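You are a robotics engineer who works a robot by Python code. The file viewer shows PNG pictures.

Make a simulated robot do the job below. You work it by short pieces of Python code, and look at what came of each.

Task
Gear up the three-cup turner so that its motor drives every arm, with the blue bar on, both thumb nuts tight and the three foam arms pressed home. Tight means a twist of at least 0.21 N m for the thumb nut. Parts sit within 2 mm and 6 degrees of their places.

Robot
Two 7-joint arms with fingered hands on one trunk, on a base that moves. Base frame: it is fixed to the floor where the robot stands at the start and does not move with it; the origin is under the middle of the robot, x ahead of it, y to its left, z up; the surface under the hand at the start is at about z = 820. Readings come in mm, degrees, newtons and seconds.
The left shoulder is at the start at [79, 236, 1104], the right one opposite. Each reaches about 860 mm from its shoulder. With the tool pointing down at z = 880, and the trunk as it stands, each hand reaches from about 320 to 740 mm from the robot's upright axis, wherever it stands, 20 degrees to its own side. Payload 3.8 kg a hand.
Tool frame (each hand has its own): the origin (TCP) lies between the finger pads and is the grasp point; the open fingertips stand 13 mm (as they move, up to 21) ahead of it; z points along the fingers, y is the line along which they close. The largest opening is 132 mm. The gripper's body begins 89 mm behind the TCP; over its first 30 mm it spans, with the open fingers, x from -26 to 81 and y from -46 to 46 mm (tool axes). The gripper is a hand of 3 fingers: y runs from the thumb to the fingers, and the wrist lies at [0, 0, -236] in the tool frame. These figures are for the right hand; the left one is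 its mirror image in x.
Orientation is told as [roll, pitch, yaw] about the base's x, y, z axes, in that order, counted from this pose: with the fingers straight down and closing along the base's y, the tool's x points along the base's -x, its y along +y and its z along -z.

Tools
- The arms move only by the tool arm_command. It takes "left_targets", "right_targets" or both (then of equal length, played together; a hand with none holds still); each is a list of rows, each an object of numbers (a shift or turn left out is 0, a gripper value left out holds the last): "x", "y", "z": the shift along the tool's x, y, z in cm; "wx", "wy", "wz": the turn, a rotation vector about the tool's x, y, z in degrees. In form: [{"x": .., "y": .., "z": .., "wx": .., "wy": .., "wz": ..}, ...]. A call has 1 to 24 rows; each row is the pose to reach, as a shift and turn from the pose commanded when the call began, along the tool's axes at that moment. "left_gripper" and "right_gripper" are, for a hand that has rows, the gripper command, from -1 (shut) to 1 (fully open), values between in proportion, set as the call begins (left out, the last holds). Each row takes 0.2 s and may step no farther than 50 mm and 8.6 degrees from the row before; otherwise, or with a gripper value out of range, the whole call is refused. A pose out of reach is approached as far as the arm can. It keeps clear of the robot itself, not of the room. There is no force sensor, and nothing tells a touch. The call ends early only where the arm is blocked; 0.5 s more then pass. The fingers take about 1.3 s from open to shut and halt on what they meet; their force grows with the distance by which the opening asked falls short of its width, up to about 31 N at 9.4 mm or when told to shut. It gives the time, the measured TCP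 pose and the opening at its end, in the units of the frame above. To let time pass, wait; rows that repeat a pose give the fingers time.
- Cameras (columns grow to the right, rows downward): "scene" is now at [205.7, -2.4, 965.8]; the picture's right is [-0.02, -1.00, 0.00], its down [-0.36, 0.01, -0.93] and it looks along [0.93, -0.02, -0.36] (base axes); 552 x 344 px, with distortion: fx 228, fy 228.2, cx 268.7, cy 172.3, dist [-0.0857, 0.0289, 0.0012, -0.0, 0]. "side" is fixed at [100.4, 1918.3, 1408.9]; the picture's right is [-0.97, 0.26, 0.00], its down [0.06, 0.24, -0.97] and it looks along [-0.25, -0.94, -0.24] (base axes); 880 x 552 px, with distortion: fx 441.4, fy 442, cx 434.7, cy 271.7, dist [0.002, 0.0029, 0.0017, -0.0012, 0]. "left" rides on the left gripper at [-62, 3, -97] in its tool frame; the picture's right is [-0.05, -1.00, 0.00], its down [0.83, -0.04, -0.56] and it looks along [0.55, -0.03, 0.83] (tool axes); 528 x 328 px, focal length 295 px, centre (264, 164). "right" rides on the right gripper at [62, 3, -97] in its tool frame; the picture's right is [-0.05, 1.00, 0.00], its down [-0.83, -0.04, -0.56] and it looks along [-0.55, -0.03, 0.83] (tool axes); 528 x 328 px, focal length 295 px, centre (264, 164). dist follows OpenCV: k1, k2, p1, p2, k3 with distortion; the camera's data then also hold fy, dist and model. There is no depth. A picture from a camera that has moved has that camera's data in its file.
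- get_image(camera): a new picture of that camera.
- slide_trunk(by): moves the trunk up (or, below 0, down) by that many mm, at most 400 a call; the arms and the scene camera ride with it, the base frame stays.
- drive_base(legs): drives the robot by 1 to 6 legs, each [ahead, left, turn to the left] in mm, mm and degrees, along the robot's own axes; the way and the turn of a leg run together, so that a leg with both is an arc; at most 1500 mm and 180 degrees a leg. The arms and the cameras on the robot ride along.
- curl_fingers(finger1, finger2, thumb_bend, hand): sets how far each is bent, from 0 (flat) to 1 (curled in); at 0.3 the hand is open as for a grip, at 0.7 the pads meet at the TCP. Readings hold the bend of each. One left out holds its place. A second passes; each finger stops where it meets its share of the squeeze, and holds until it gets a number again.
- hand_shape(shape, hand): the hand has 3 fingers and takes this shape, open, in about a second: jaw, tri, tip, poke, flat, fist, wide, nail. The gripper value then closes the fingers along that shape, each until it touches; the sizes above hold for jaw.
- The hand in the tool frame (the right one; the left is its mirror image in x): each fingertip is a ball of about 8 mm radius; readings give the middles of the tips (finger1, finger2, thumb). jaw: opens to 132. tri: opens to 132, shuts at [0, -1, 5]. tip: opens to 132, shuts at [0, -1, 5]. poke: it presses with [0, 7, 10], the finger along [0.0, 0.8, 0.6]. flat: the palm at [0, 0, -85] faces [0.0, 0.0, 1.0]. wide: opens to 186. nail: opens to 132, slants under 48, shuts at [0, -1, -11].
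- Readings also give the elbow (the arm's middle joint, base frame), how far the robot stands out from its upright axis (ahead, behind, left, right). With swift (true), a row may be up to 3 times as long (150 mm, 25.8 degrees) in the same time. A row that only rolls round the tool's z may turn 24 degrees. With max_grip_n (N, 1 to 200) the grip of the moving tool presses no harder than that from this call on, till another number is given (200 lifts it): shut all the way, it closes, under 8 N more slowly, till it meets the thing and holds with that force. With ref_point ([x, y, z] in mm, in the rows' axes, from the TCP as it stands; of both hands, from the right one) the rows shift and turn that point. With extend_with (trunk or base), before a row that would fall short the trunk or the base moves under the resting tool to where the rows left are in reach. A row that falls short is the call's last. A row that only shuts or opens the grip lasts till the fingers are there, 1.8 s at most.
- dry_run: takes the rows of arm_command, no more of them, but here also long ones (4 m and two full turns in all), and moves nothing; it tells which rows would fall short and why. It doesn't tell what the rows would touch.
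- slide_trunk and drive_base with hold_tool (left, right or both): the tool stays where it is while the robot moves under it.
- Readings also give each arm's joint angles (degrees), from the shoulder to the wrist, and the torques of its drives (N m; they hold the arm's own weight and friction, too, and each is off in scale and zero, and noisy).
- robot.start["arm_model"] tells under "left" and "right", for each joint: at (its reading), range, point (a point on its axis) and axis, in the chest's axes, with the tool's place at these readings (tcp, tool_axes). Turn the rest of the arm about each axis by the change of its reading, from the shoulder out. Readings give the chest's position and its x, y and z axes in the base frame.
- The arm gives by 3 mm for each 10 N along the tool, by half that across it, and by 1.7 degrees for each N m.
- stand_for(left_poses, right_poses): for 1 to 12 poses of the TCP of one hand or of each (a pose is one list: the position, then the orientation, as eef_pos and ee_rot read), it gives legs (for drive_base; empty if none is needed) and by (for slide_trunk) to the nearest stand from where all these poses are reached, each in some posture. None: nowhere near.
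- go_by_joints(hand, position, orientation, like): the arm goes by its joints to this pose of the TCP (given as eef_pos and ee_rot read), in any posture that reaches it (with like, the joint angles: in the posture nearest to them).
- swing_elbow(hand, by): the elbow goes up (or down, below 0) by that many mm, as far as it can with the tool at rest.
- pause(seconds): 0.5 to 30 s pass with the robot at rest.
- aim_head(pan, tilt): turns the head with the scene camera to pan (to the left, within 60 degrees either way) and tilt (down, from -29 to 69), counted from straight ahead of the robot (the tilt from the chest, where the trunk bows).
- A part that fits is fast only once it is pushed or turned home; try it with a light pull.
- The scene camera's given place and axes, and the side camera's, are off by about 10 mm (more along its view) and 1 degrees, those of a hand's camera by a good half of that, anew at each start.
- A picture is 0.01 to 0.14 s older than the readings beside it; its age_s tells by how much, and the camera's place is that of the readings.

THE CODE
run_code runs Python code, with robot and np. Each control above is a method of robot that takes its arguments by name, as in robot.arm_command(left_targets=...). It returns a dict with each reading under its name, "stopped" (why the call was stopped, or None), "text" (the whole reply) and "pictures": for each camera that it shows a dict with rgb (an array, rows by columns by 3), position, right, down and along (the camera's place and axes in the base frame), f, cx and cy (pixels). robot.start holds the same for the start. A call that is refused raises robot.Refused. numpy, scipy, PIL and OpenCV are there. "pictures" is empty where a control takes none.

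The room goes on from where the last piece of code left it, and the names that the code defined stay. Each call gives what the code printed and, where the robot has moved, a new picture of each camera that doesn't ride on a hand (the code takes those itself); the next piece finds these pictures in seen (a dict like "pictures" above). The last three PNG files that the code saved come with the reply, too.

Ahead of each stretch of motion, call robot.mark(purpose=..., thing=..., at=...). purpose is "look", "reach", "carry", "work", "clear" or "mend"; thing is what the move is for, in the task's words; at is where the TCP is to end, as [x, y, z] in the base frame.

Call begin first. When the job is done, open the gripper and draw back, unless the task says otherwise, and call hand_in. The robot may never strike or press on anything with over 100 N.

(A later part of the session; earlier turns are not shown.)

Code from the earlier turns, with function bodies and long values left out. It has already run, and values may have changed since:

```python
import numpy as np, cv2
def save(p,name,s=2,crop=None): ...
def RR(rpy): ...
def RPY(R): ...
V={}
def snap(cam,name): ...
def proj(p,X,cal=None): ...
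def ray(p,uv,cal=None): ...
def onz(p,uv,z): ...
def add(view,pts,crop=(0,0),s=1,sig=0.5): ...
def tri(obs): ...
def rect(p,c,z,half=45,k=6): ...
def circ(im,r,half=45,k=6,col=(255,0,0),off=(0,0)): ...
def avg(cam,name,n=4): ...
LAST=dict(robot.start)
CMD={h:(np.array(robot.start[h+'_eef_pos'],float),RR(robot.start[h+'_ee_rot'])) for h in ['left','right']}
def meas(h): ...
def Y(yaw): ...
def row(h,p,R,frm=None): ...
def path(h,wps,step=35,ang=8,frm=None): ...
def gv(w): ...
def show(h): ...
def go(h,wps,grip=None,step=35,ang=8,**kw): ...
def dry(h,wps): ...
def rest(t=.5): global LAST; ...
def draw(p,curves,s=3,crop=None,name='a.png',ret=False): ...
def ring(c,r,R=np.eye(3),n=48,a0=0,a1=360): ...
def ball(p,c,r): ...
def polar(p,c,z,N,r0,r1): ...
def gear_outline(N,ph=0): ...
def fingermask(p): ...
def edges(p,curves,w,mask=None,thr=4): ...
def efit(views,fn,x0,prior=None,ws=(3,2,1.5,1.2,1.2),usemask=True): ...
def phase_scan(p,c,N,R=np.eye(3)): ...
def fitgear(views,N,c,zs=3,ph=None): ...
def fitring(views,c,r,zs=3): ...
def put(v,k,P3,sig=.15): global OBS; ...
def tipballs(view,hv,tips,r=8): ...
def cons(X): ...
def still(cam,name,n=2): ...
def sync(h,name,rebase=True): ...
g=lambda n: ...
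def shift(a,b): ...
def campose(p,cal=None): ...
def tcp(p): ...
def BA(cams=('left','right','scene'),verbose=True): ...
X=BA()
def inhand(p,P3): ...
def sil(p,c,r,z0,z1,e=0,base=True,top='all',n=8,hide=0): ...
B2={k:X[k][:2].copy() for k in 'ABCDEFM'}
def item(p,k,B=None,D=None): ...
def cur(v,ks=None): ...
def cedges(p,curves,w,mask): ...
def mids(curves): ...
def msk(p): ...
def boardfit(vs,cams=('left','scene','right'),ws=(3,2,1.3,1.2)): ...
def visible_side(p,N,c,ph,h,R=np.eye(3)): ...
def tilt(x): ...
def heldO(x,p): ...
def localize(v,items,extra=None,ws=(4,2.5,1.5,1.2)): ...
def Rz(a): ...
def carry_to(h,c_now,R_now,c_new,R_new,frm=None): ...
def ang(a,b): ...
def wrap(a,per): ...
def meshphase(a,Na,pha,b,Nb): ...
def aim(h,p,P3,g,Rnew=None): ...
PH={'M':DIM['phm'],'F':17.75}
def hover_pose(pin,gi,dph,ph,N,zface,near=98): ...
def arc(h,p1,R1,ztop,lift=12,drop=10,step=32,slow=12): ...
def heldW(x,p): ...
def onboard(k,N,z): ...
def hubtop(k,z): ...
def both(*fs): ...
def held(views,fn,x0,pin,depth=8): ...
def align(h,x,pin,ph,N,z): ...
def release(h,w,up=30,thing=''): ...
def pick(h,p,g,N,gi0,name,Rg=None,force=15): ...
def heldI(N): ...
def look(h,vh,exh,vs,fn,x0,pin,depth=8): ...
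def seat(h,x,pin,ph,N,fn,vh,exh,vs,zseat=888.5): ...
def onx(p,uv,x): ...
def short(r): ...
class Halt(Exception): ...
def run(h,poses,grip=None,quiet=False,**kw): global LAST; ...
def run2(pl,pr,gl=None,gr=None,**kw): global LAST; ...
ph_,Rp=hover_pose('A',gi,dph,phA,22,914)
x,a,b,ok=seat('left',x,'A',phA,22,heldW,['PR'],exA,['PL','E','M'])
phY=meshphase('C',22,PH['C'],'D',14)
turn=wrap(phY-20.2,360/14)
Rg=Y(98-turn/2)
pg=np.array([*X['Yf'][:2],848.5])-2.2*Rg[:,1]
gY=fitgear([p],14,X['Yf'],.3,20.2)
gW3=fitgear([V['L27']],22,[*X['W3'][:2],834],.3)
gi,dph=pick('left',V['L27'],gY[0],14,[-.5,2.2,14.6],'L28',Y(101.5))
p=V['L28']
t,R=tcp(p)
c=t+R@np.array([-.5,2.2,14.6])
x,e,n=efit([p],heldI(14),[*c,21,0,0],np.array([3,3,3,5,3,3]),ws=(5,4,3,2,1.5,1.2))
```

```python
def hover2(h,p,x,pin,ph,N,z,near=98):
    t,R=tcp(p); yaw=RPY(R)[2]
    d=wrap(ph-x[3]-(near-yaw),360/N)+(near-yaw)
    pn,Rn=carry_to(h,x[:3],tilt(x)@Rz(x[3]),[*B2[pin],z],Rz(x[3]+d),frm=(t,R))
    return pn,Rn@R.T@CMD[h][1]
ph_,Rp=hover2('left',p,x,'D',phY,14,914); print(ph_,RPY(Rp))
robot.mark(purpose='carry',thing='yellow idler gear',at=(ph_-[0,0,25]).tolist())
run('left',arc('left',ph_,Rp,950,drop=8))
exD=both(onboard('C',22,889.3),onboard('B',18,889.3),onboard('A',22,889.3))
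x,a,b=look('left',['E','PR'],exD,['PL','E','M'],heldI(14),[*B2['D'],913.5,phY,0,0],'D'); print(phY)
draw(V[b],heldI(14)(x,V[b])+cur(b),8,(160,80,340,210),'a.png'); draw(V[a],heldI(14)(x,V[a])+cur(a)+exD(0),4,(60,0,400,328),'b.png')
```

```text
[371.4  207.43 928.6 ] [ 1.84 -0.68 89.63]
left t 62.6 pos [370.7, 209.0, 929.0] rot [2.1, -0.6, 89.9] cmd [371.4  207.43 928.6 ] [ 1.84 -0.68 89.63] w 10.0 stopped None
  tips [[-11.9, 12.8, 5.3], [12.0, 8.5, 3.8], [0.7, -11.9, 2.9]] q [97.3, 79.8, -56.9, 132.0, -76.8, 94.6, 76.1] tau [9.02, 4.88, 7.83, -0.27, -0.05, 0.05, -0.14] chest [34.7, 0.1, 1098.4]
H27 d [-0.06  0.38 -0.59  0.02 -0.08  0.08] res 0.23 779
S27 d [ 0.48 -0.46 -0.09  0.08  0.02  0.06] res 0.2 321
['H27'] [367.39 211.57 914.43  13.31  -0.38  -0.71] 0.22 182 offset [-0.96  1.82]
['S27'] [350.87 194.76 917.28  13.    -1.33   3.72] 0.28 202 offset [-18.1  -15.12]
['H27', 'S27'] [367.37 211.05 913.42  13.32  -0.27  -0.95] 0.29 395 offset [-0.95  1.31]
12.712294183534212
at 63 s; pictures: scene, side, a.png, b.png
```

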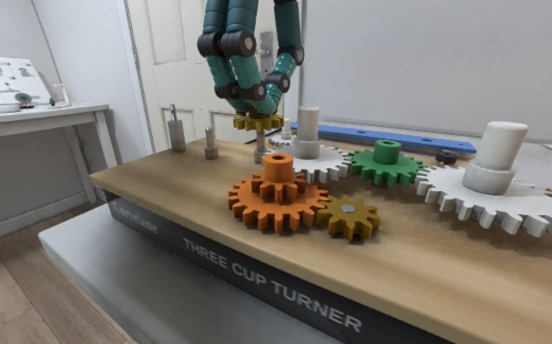

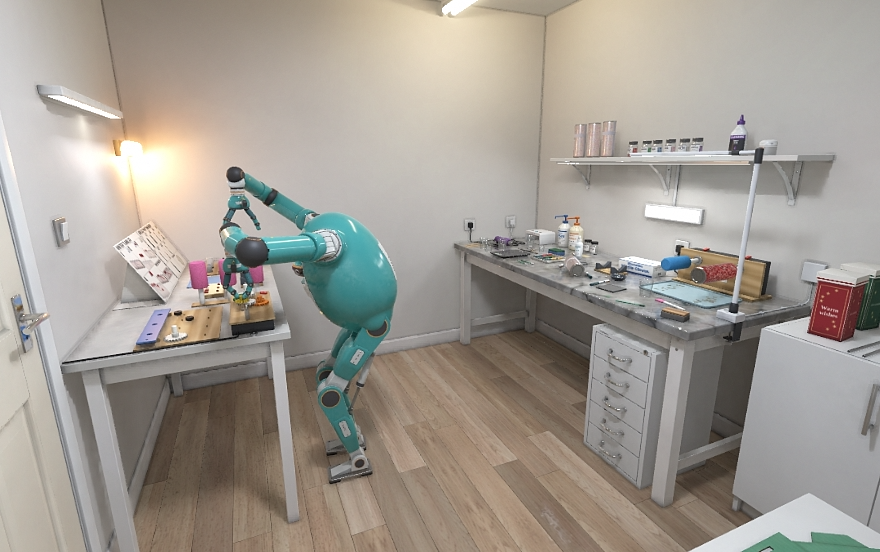

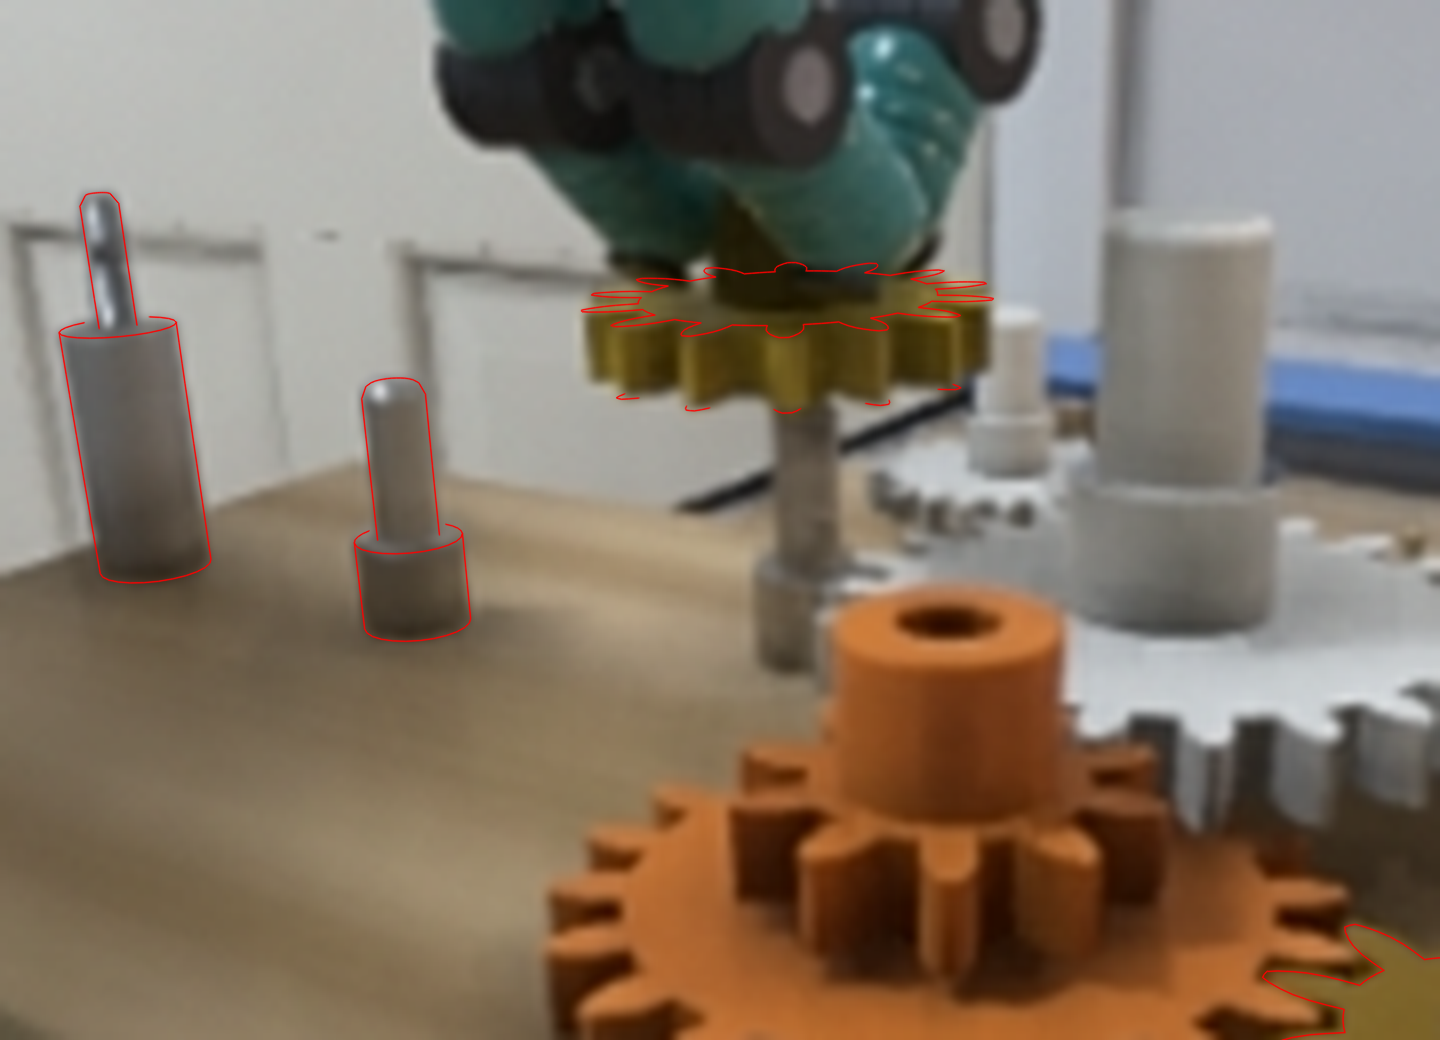

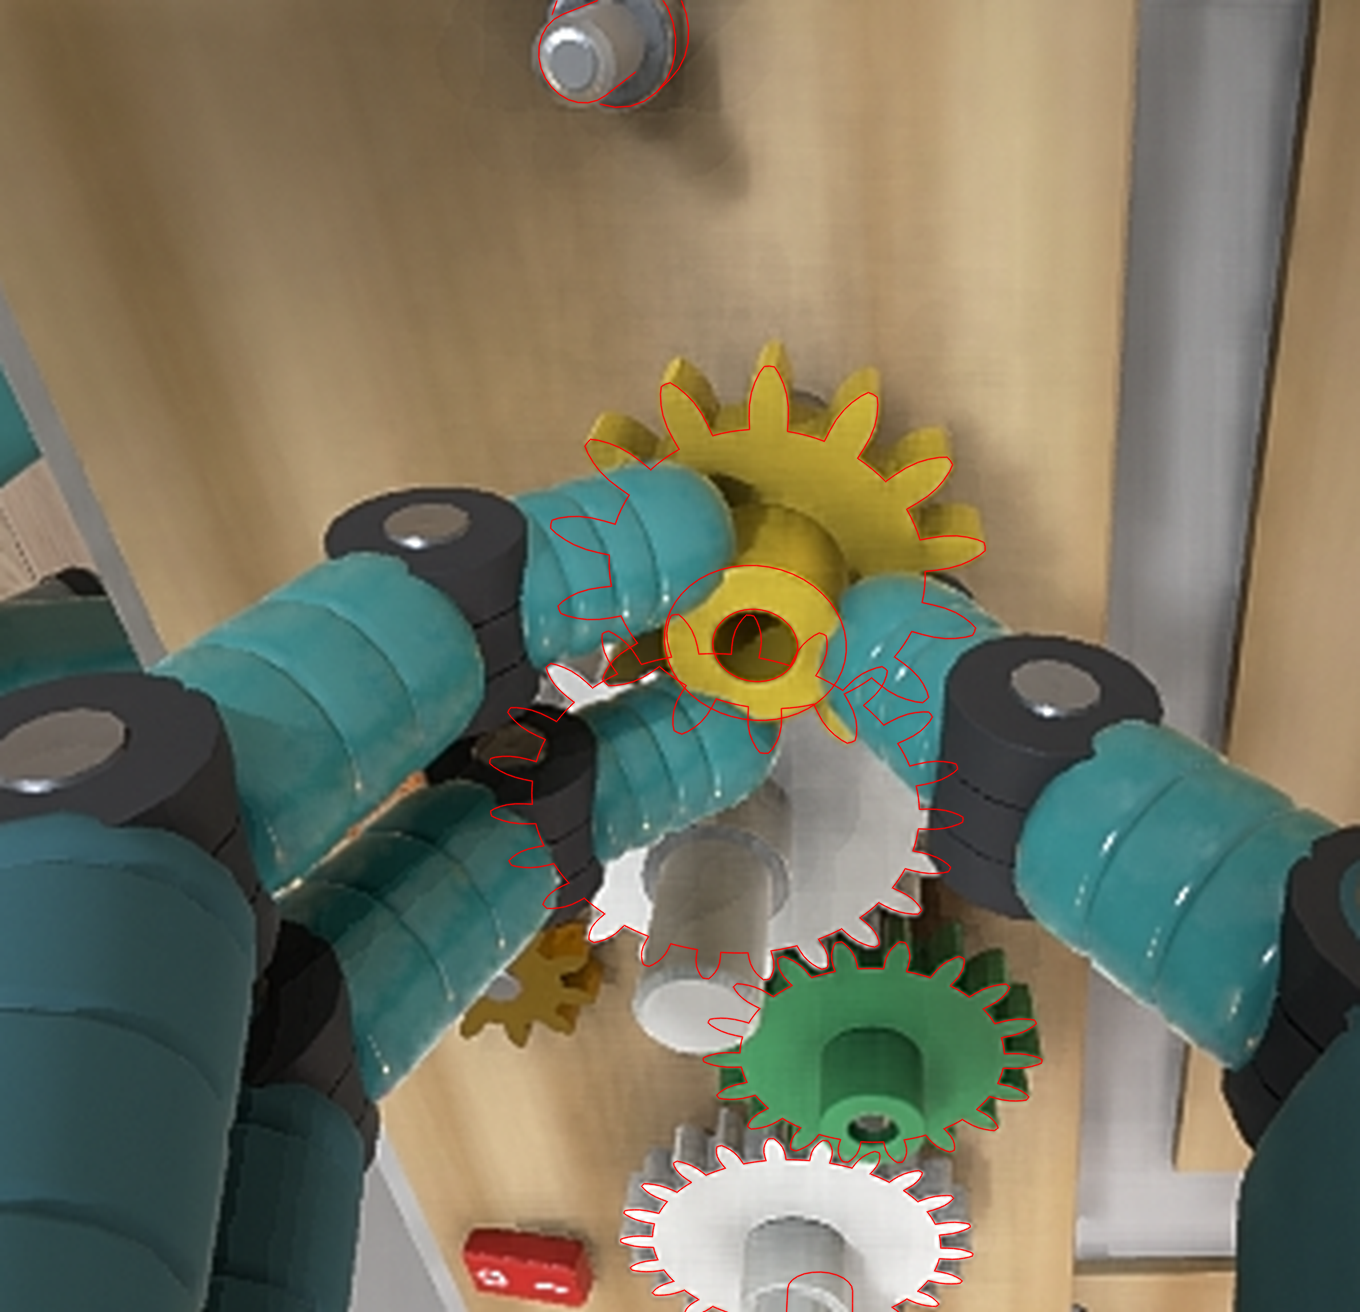

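```python
def held(views,fn,x0,pin,depth=8):
    for vs in [views[:1],views]:
        x,e,n=efit([V[v] for v in vs],fn,x0,np.array([3,3,3,5,3,3]),ws=(4,3,2,1.5,1.2,1.2))
        print(vs,x,round(e,2),n,'offset',x[:2]-tilt(x)[:2,2]*depth-B2[pin])
    return x
x,a,b,ok=seat('left',x,'D',phY,14,heldI(14),['E'],exD,['PL','E','M'])
save(V[a],'a.png',2.5); save(V[b],'b.png',8,(160,80,340,210))
```

```text
H28 d [-1.92  0.34  0.32 -0.1   0.    0.01] res 0.24 738
S28 d [ 0.51 -0.43 -0.08  0.08  0.02  0.06] res 0.2 322
['H28'] [368.43 208.77 912.16  12.35   0.16   0.6 ] 0.23 185 offset [-0.1  -0.91]
['H28', 'S28'] [368.44 208.7  911.96  12.39   0.41   0.5 ] 0.26 413 offset [-0.08 -0.95]
H29 d [-0.53 -0.58 -0.53 -0.02  0.04  0.13] res 0.25 769
S29 d [ 0.55 -0.52 -0.06  0.08  0.03  0.06] res 0.2 323
['H29'] [368.4  211.91 911.64  12.81   0.29  -0.05] 0.21 182 offset [-0.04  2.26]
['H29', 'S29'] [368.42 211.48 910.8   12.97   0.43  -0.4 ] 0.27 400 offset [0.03 1.84]
H30 d [-0.25  0.02 -0.19 -0.06 -0.14  0.18] res 0.24 740
S30 d [ 0.48 -0.41 -0.06  0.08  0.03  0.06] res 0.2 324
['H30'] [367.81 210.17 911.65  12.5   -0.18   0.25] 0.23 184 offset [-0.67  0.44]
['H30', 'S30'] [367.84 209.85 910.96  12.68   0.16  -0.16] 0.28 398 offset [-0.59  0.18]
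NOT ALIGNED
at 64 s; pictures: scene, side, a.png, b.png
```

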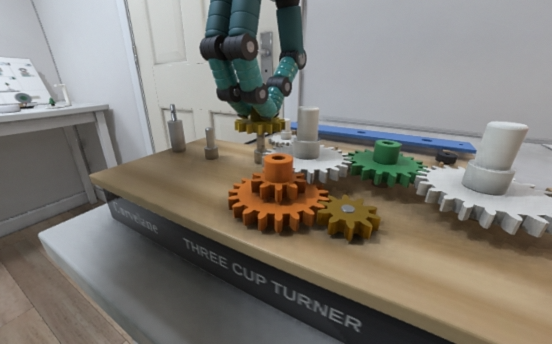

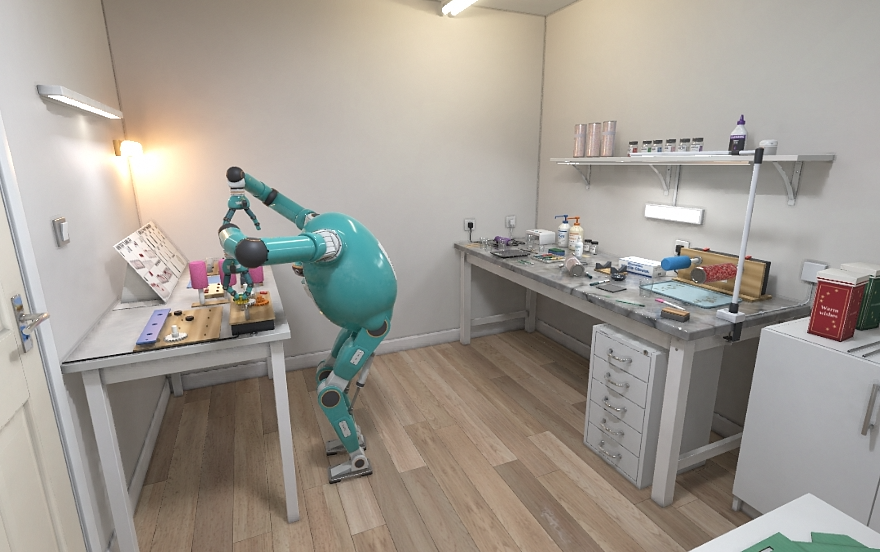

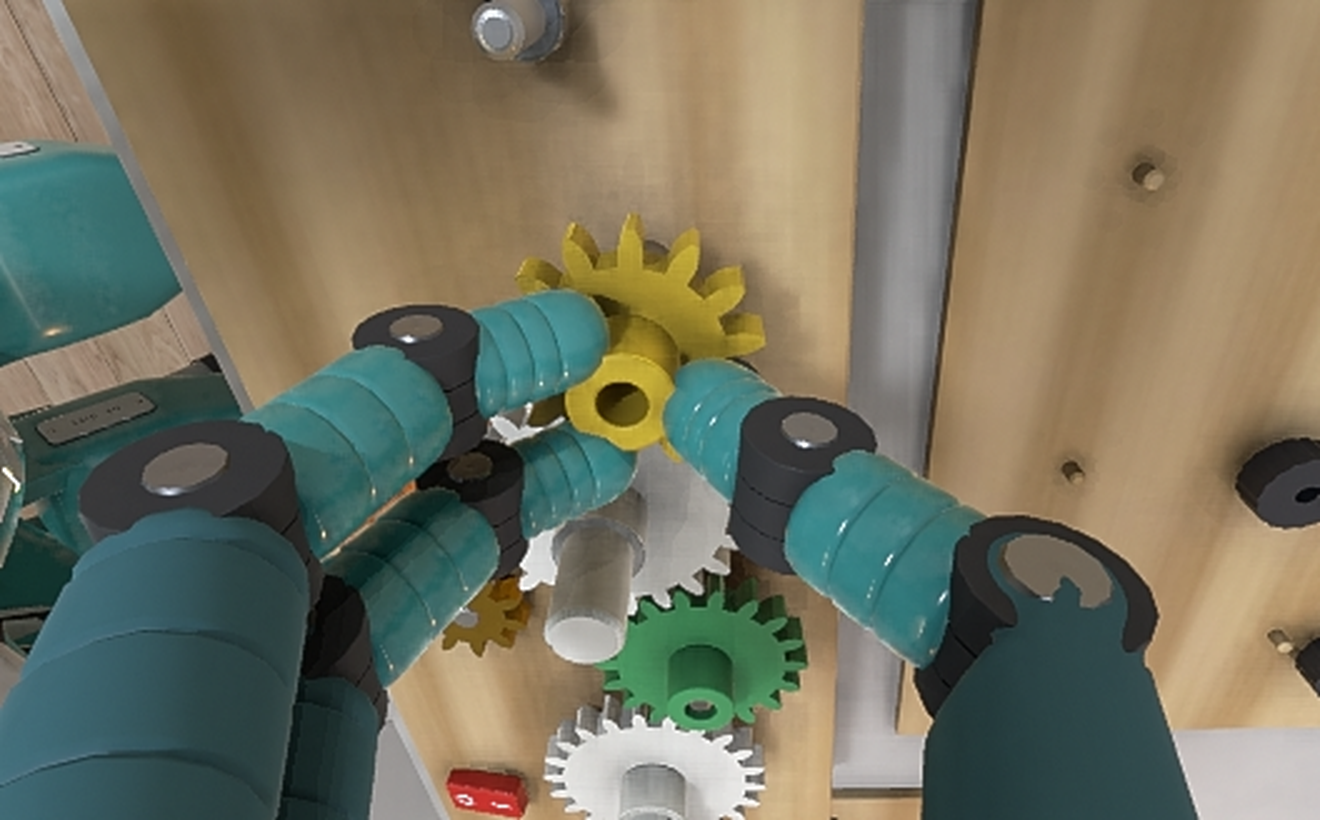

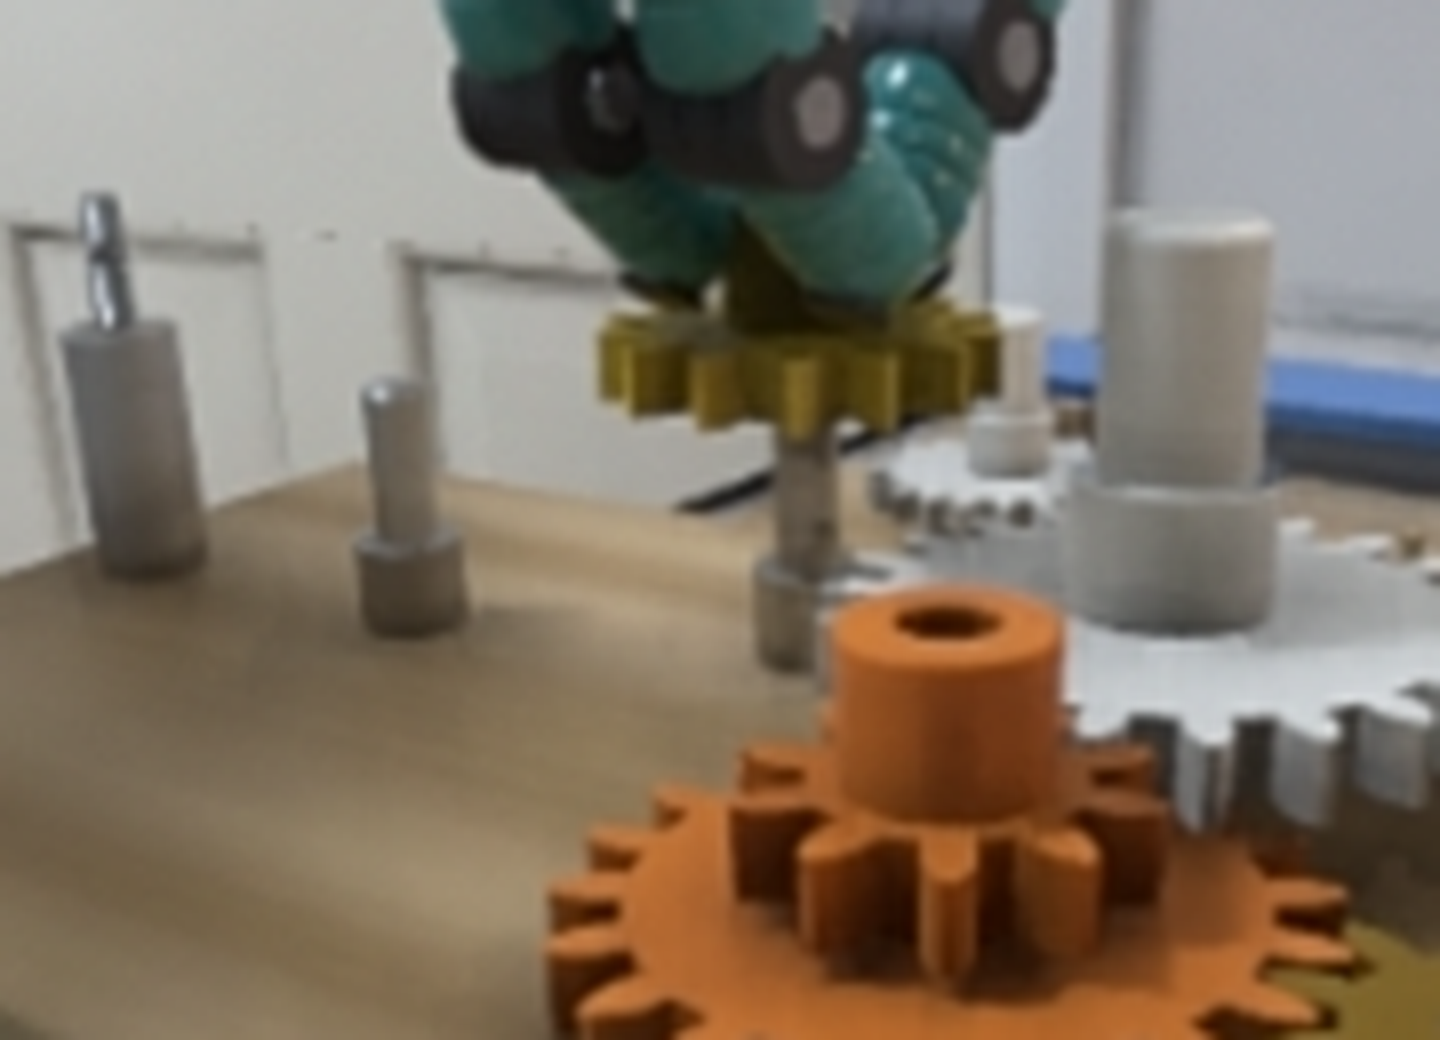

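```python
def seat(h,x,pin,ph,N,fn,vh,exh,vs,zseat=888.5):
    for it in range(4):
        off=x[:2]-tilt(x)[:2,2]*8-B2[pin]; dp=wrap(ph-x[3],360/N); tl=np.hypot(x[4],x[5])
        if np.linalg.norm(off)<1.0 and abs(dp)*N/20<1.1 and tl<1.6: break
        if it==3: print('NOT ALIGNED'); return x,a,b,False
        Rn=(tilt(x) if tl<1.6 else np.eye(3))
        c=np.r_[B2[pin]+.35*off+Rn[:2,2]*8,min(x[2],911.3)]
        go(h,[carry_to(h,x[:3],tilt(x)@Rz(x[3]),c,Rn@Rz(x[3]+dp))],step=4,ang=2,quiet=True)
        x,a,b=look(h,vh,exh,vs,fn,[*c,x[3]+dp,0,0],pin)
    p0,Rc=CMD[h]; dz=x[2]-907.5; p1=p0-[*(off*.4),dz]
    go(h,[(p1,Rc,3.5),(p1-[0,0,907.5-zseat],Rc,4)])
    x,a,b=look(h,vh,exh,vs,fn,[*B2[pin],889.3,x[3],0,0],pin)
    return x,a,b,True
x,a,b,ok=seat('left',x,'D',phY,14,heldI(14),['E'],exD,['PL','E','M'])
save(V[a],'a.png',2.5); save(V[b],'b.png',8,(160,80,340,210))
```

```text
left t 65.7 pos [373.0, 206.4, 904.0] rot [2.9, -0.4, 88.9] cmd [372.69 205.89 903.33] [ 2.69 -0.1  89.07] w 10.0 stopped None
  tips [[-11.4, 13.5, 3.8], [12.0, 8.5, 3.8], [0.7, -11.9, 2.9]] q [94.3, 78.6, -58.4, 131.7, -80.1, 92.7, 75.0] tau [8.49, 4.69, 7.01, 0.55, -0.28, -0.1, -0.07] chest [34.5, 0.0, 1098.5]
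H31 d [-0.37 -0.67  0.36 -0.09 -0.15  0.1 ] res 0.25 595
S31 d [ 0.48 -0.39 -0.12  0.09  0.03  0.05] res 0.2 326
['H31'] [368.51 209.84 890.17  12.62  -0.47  -0.16] 0.21 177 offset [0.09 0.08]
['H31', 'S31'] [368.48 209.45 889.24  12.62   0.22  -0.25] 0.29 378 offset [ 0.06 -0.22]
at 66 s; pictures: scene, side, a.png, b.png
```

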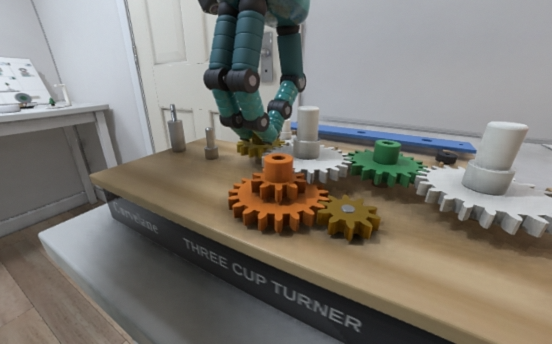

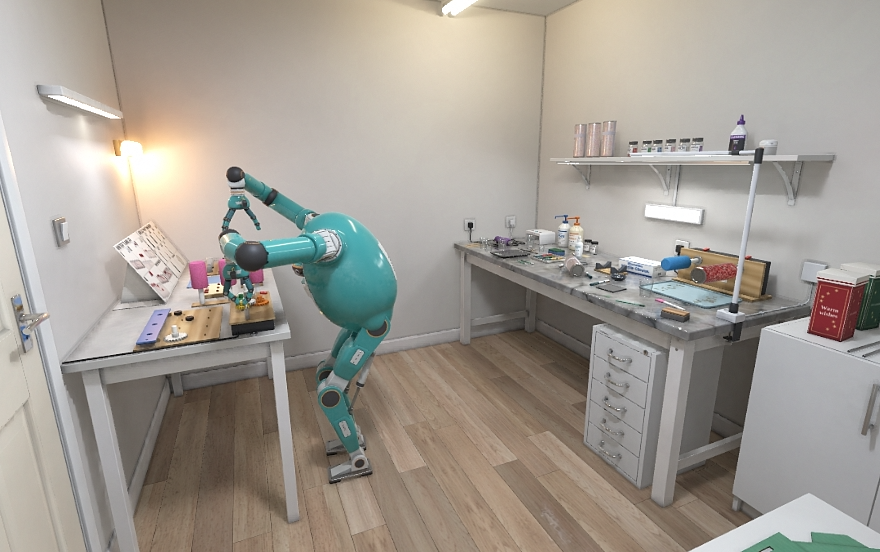

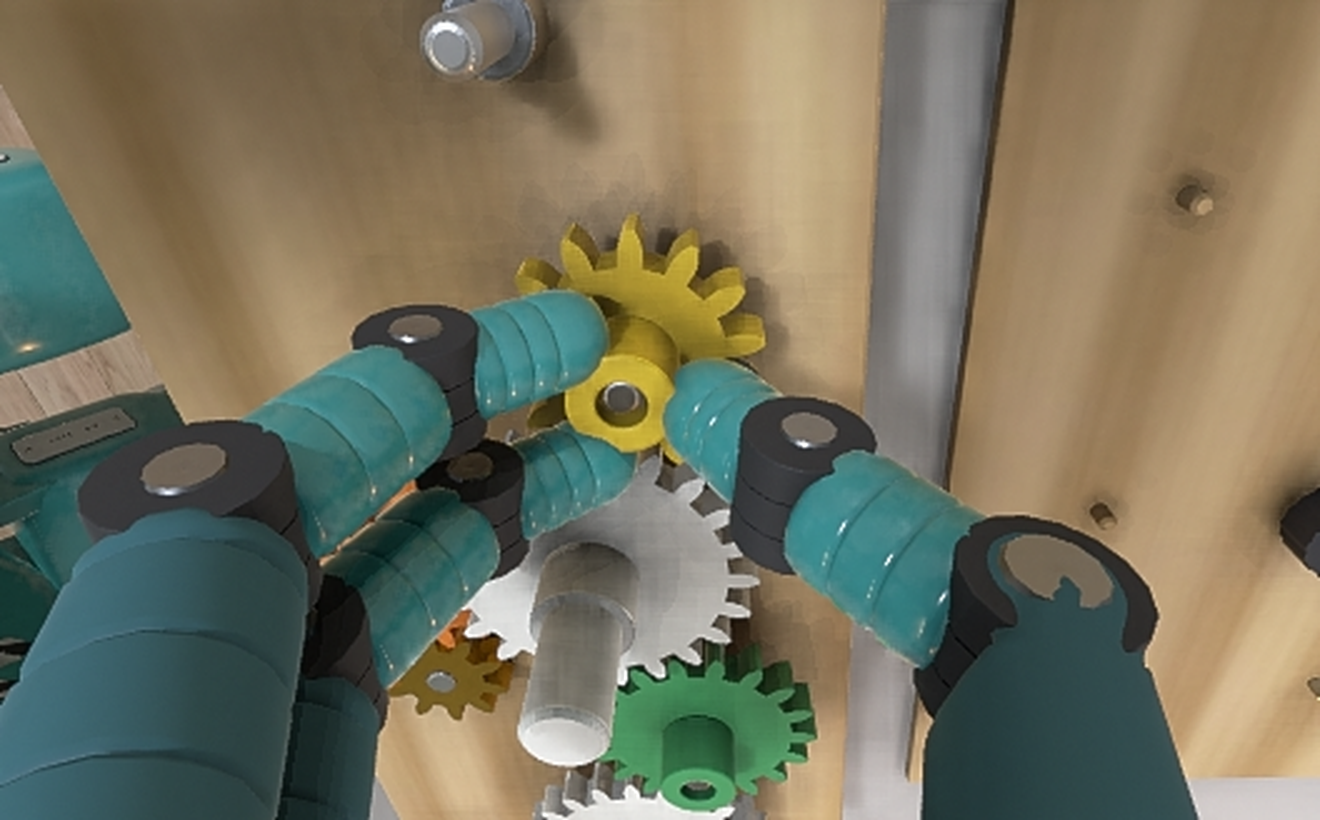

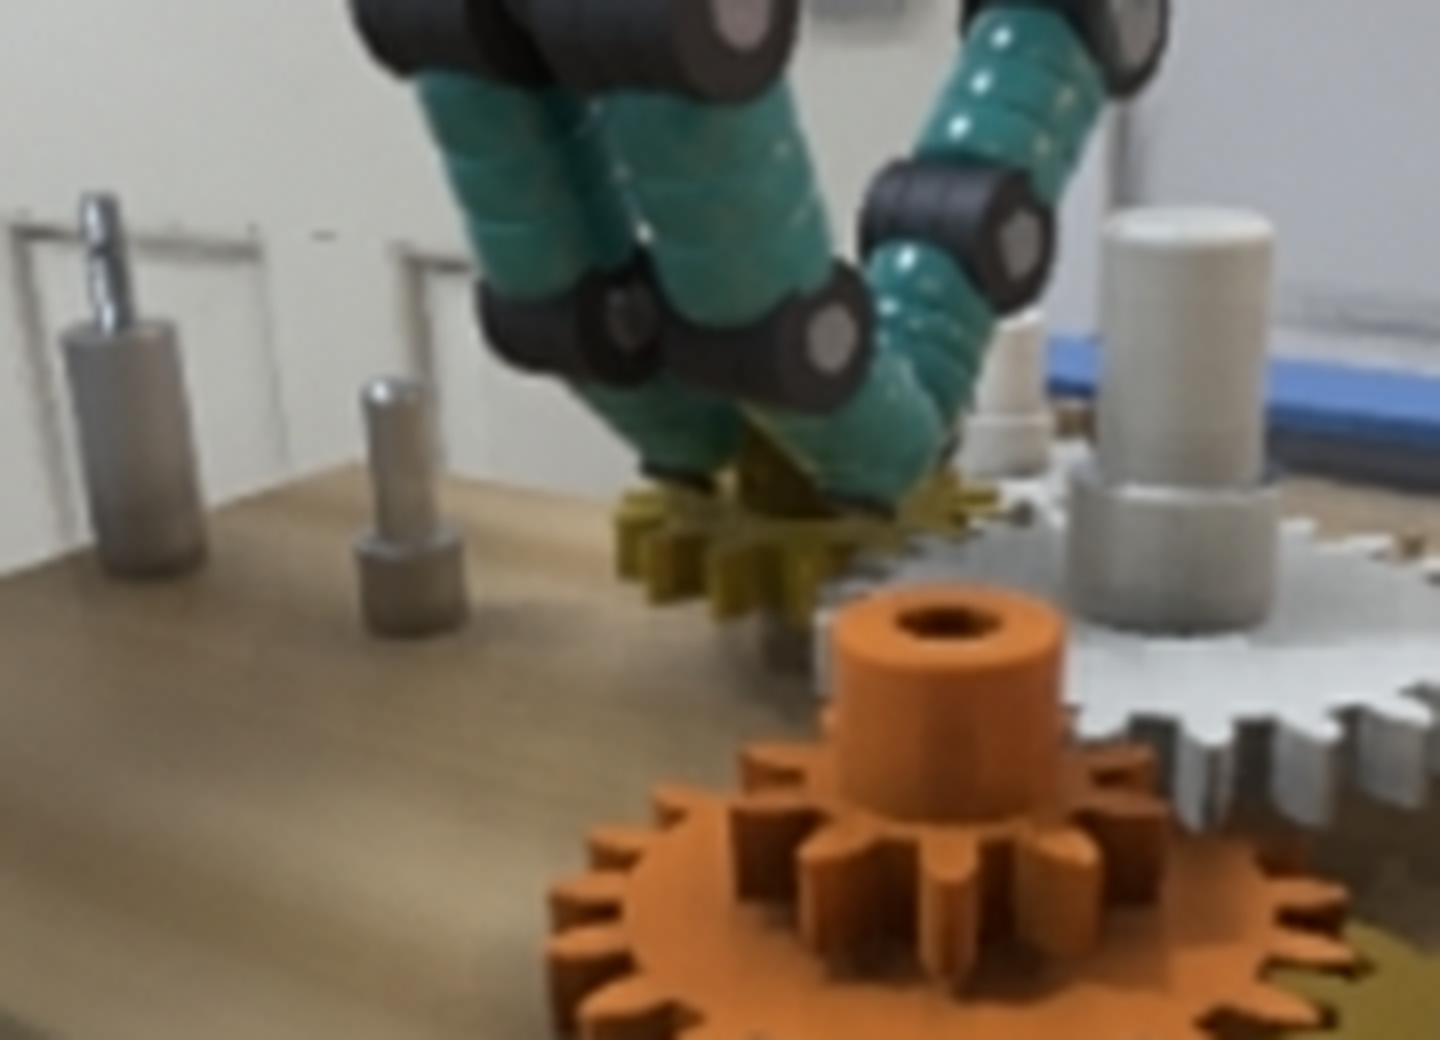

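```python
release('left',28,28,'yellow idler gear')
still('left','L32'); localize('L32',['E'],exD)
x=fitgear([V['L32']],14,[*B2['D'],889.2],.3,12.6); print(x); PH['D']=x[0][3]
phE=meshphase('D',14,PH['D'],'E',22); turn=wrap(phE-15.4,360/22); print(phE,turn)
Rg=Y(98-turn/2); pg=np.array([567.8,312,865.])-2.4*Rg[:,1]
robot.mark(purpose='reach',thing='white gear for the left arm',at=pg.tolist())
run('left',arc('left',pg+[0,0,30],Rg,940,lift=0,drop=0,step=38),grip=gv(36))
p=sync('left','L33',False)
gW=fitgear([p],22,[567.8,312,834],.3); print(gW)
save(V['L32'],'a.png',2.5); draw(p,[gear_outline(22,gW[0][3])+gW[0][:3]],2.5,name='b.png')
```

```text
L32 d [-0.27 -0.69  0.18  0.02 -0.05  0.11] res 0.23 951
(array([367.97, 210.1 , 890.42,  12.71]), np.float64(0.25), 235)
4.749956077016428 5.713592440652791
left t 69.7 pos [570.4, 313.5, 895.9] rot [0.6, 0.0, 95.2] cmd [570.19 312.22 895.  ] [ 0.    0.   95.14] w 36.7 stopped None
  tips [[-12.2, 26.1, 4.5], [11.9, 26.6, 5.2], [0.3, -27.0, 4.2]] q [95.5, 71.0, -62.4, 84.0, -88.3, 93.5, 40.3] tau [12.66, 6.8, 8.19, 1.13, -0.27, 0.06, 0.01] chest [34.4, 0.4, 1099.5]
L33 tcp [570.66 313.91 895.97] [ 0.45 -0.01 95.24] err [0.47 1.69 0.97] [-0.03  0.45  0.09]
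(array([567.88, 312.8 , 835.9 ,   7.32]), np.float64(0.41), 189)
at 70 s; pictures: scene, side, a.png, b.png
```

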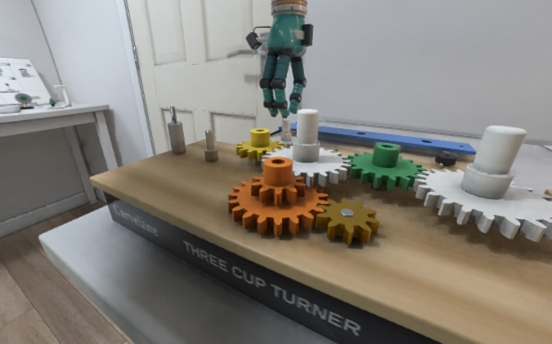

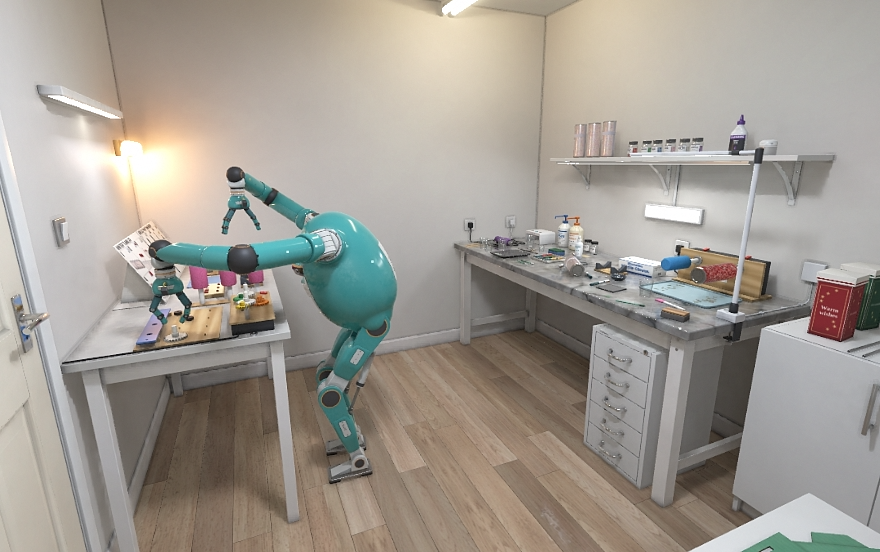

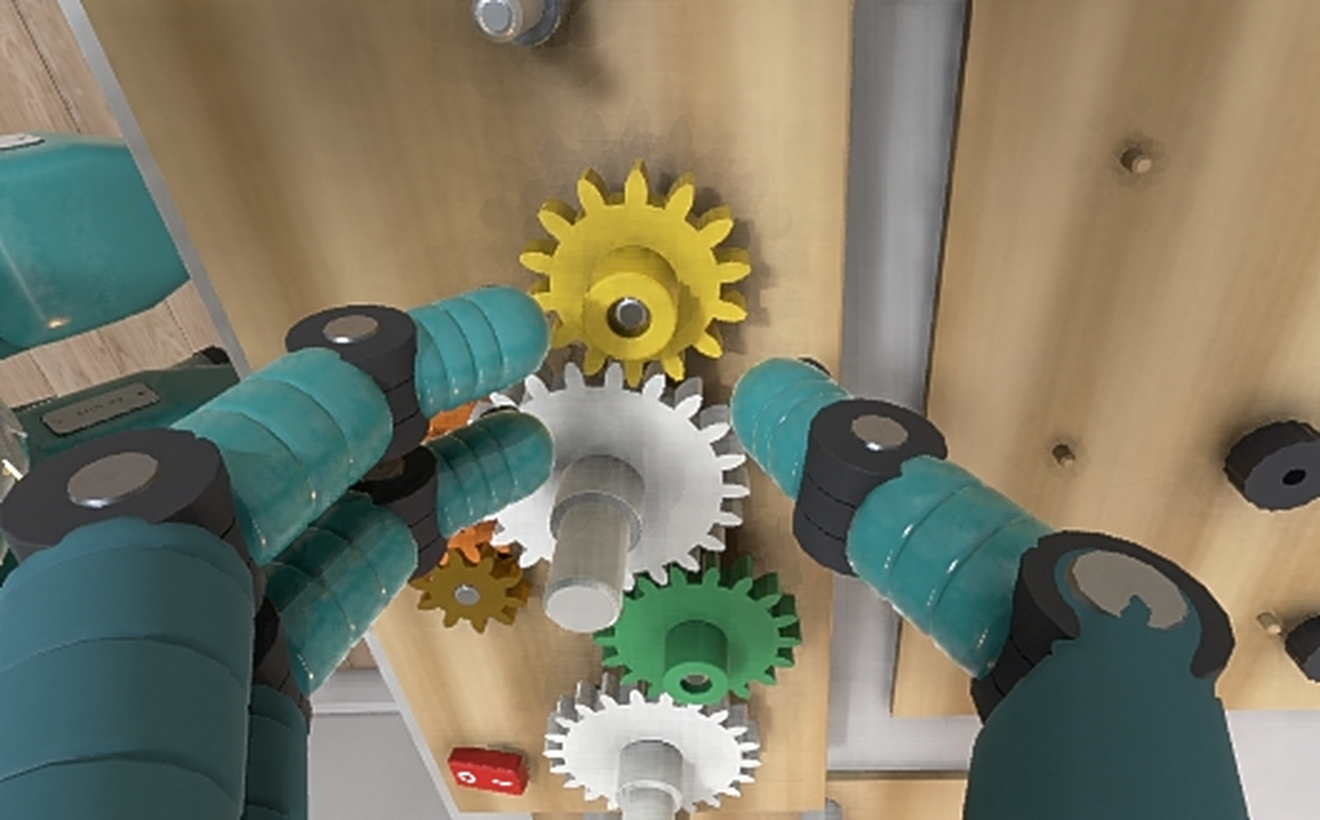

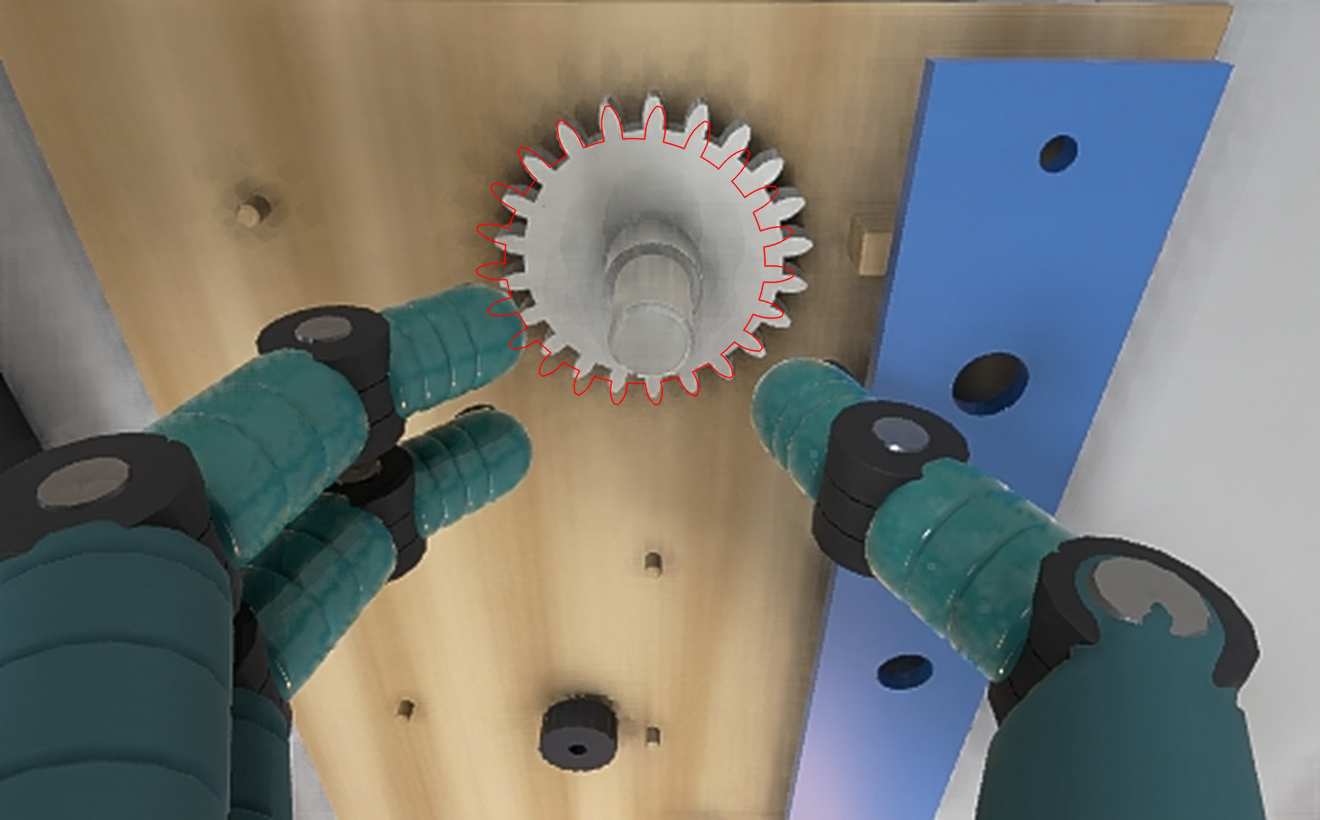

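```python
p=V['L33']; c=onz(p,(654/2.5,242/2.5),834.8); gW=fitgear([p],22,c,.3,15.4); print(c,gW)
for uv in [(1058,153),(990,381),(905,671),(932,58),(1233,64),(797,800),(936,815)]: print(uv,onz(p,np.array(uv)/2.5,845))
draw(p,[gear_outline(22,gW[0][3])+gW[0][:3]],4,(160,0,528,290),name='b.png')
```

```text
[571.18 320.15 834.8 ] (array([570.99, 319.55, 831.18,  15.49]), np.float64(0.33), 224)
(1058, 153) [645.74 352.43 845.  ]
(990, 381) [652.26 301.4  845.  ]
(905, 671) [666.02 197.39 845.  ]
(932, 58) [616.02 365.22 845.  ]
(1233, 64) [670.37 371.7  845.  ]
(797, 800) [650.35 120.9  845.  ]
(936, 815) [703.92 118.21 845.  ]
at 70 s; pictures: b.png
```

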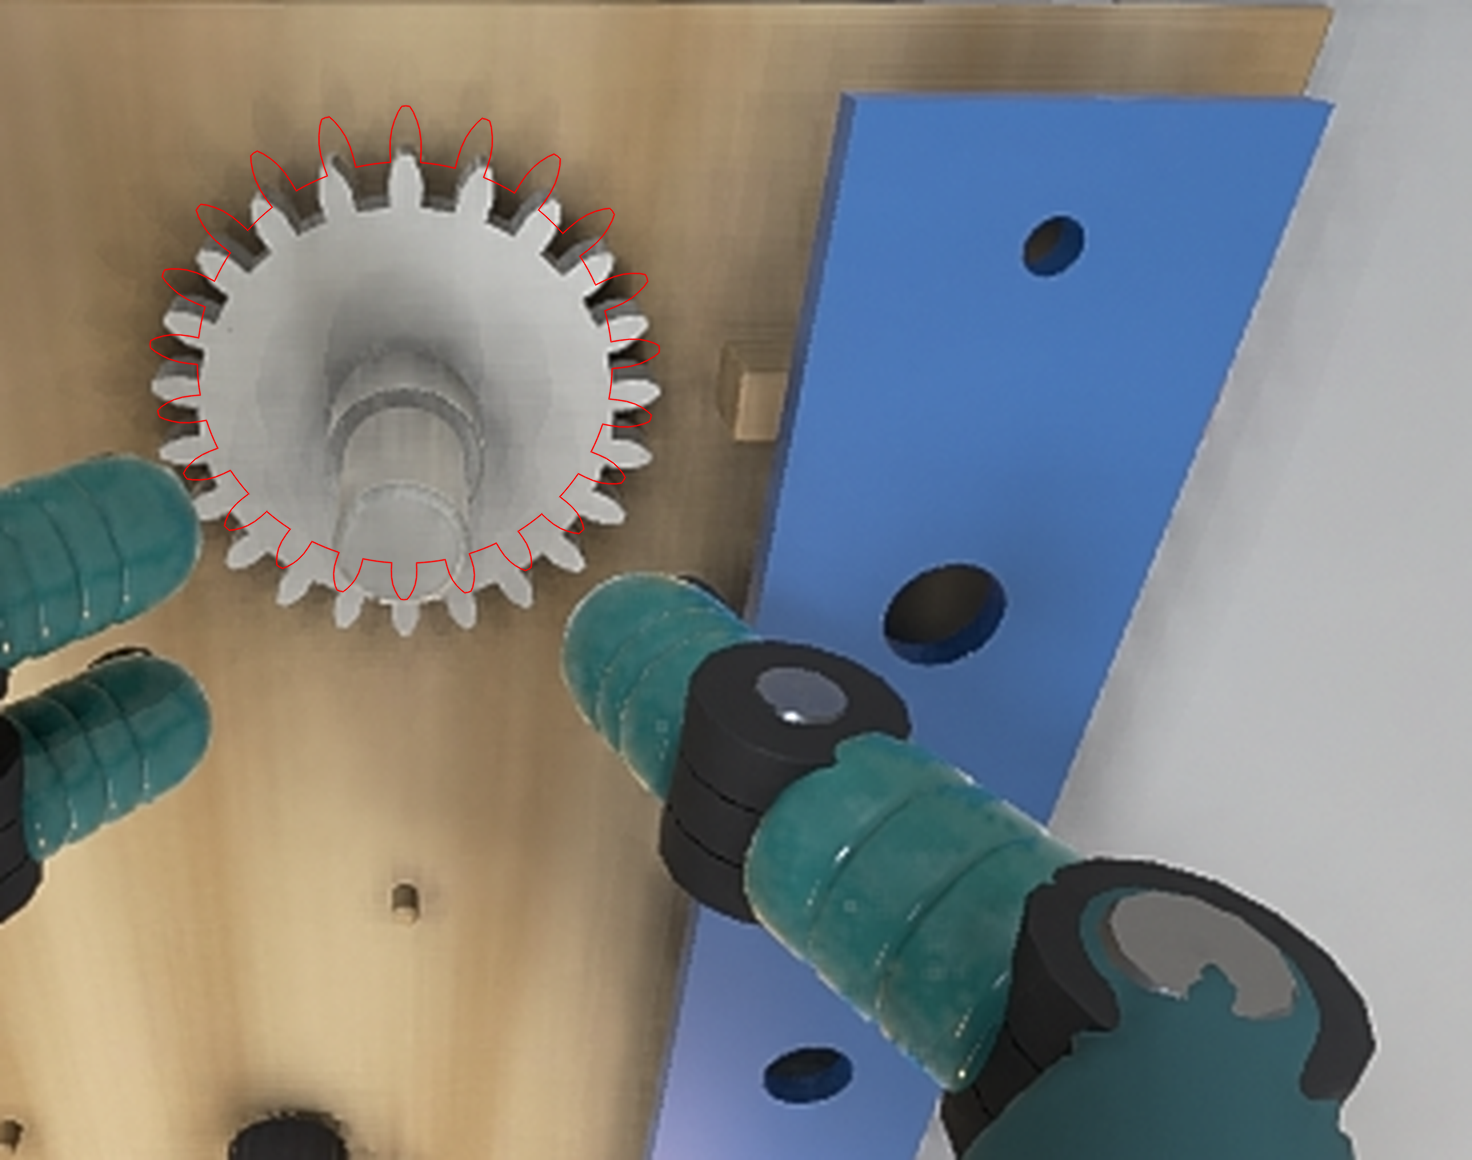

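```python
res=[fitgear([p],22,[571.3,y0,835],.3,15.4) for y0 in (312.5,314,315.5)]
for q in res: print(q)
gW=max(res,key=lambda q:q[2])
draw(p,[gear_outline(22,gW[0][3])+gW[0][:3]],4,(160,0,400,200),name='b.png')
```

```text
(array([571.76, 314.88, 834.83,  15.62]), np.float64(0.27), 388)
(array([571.76, 314.88, 834.83,  15.62]), np.float64(0.27), 388)
(array([571.76, 314.88, 834.83,  15.62]), np.float64(0.27), 388)
at 70 s; pictures: b.png
```

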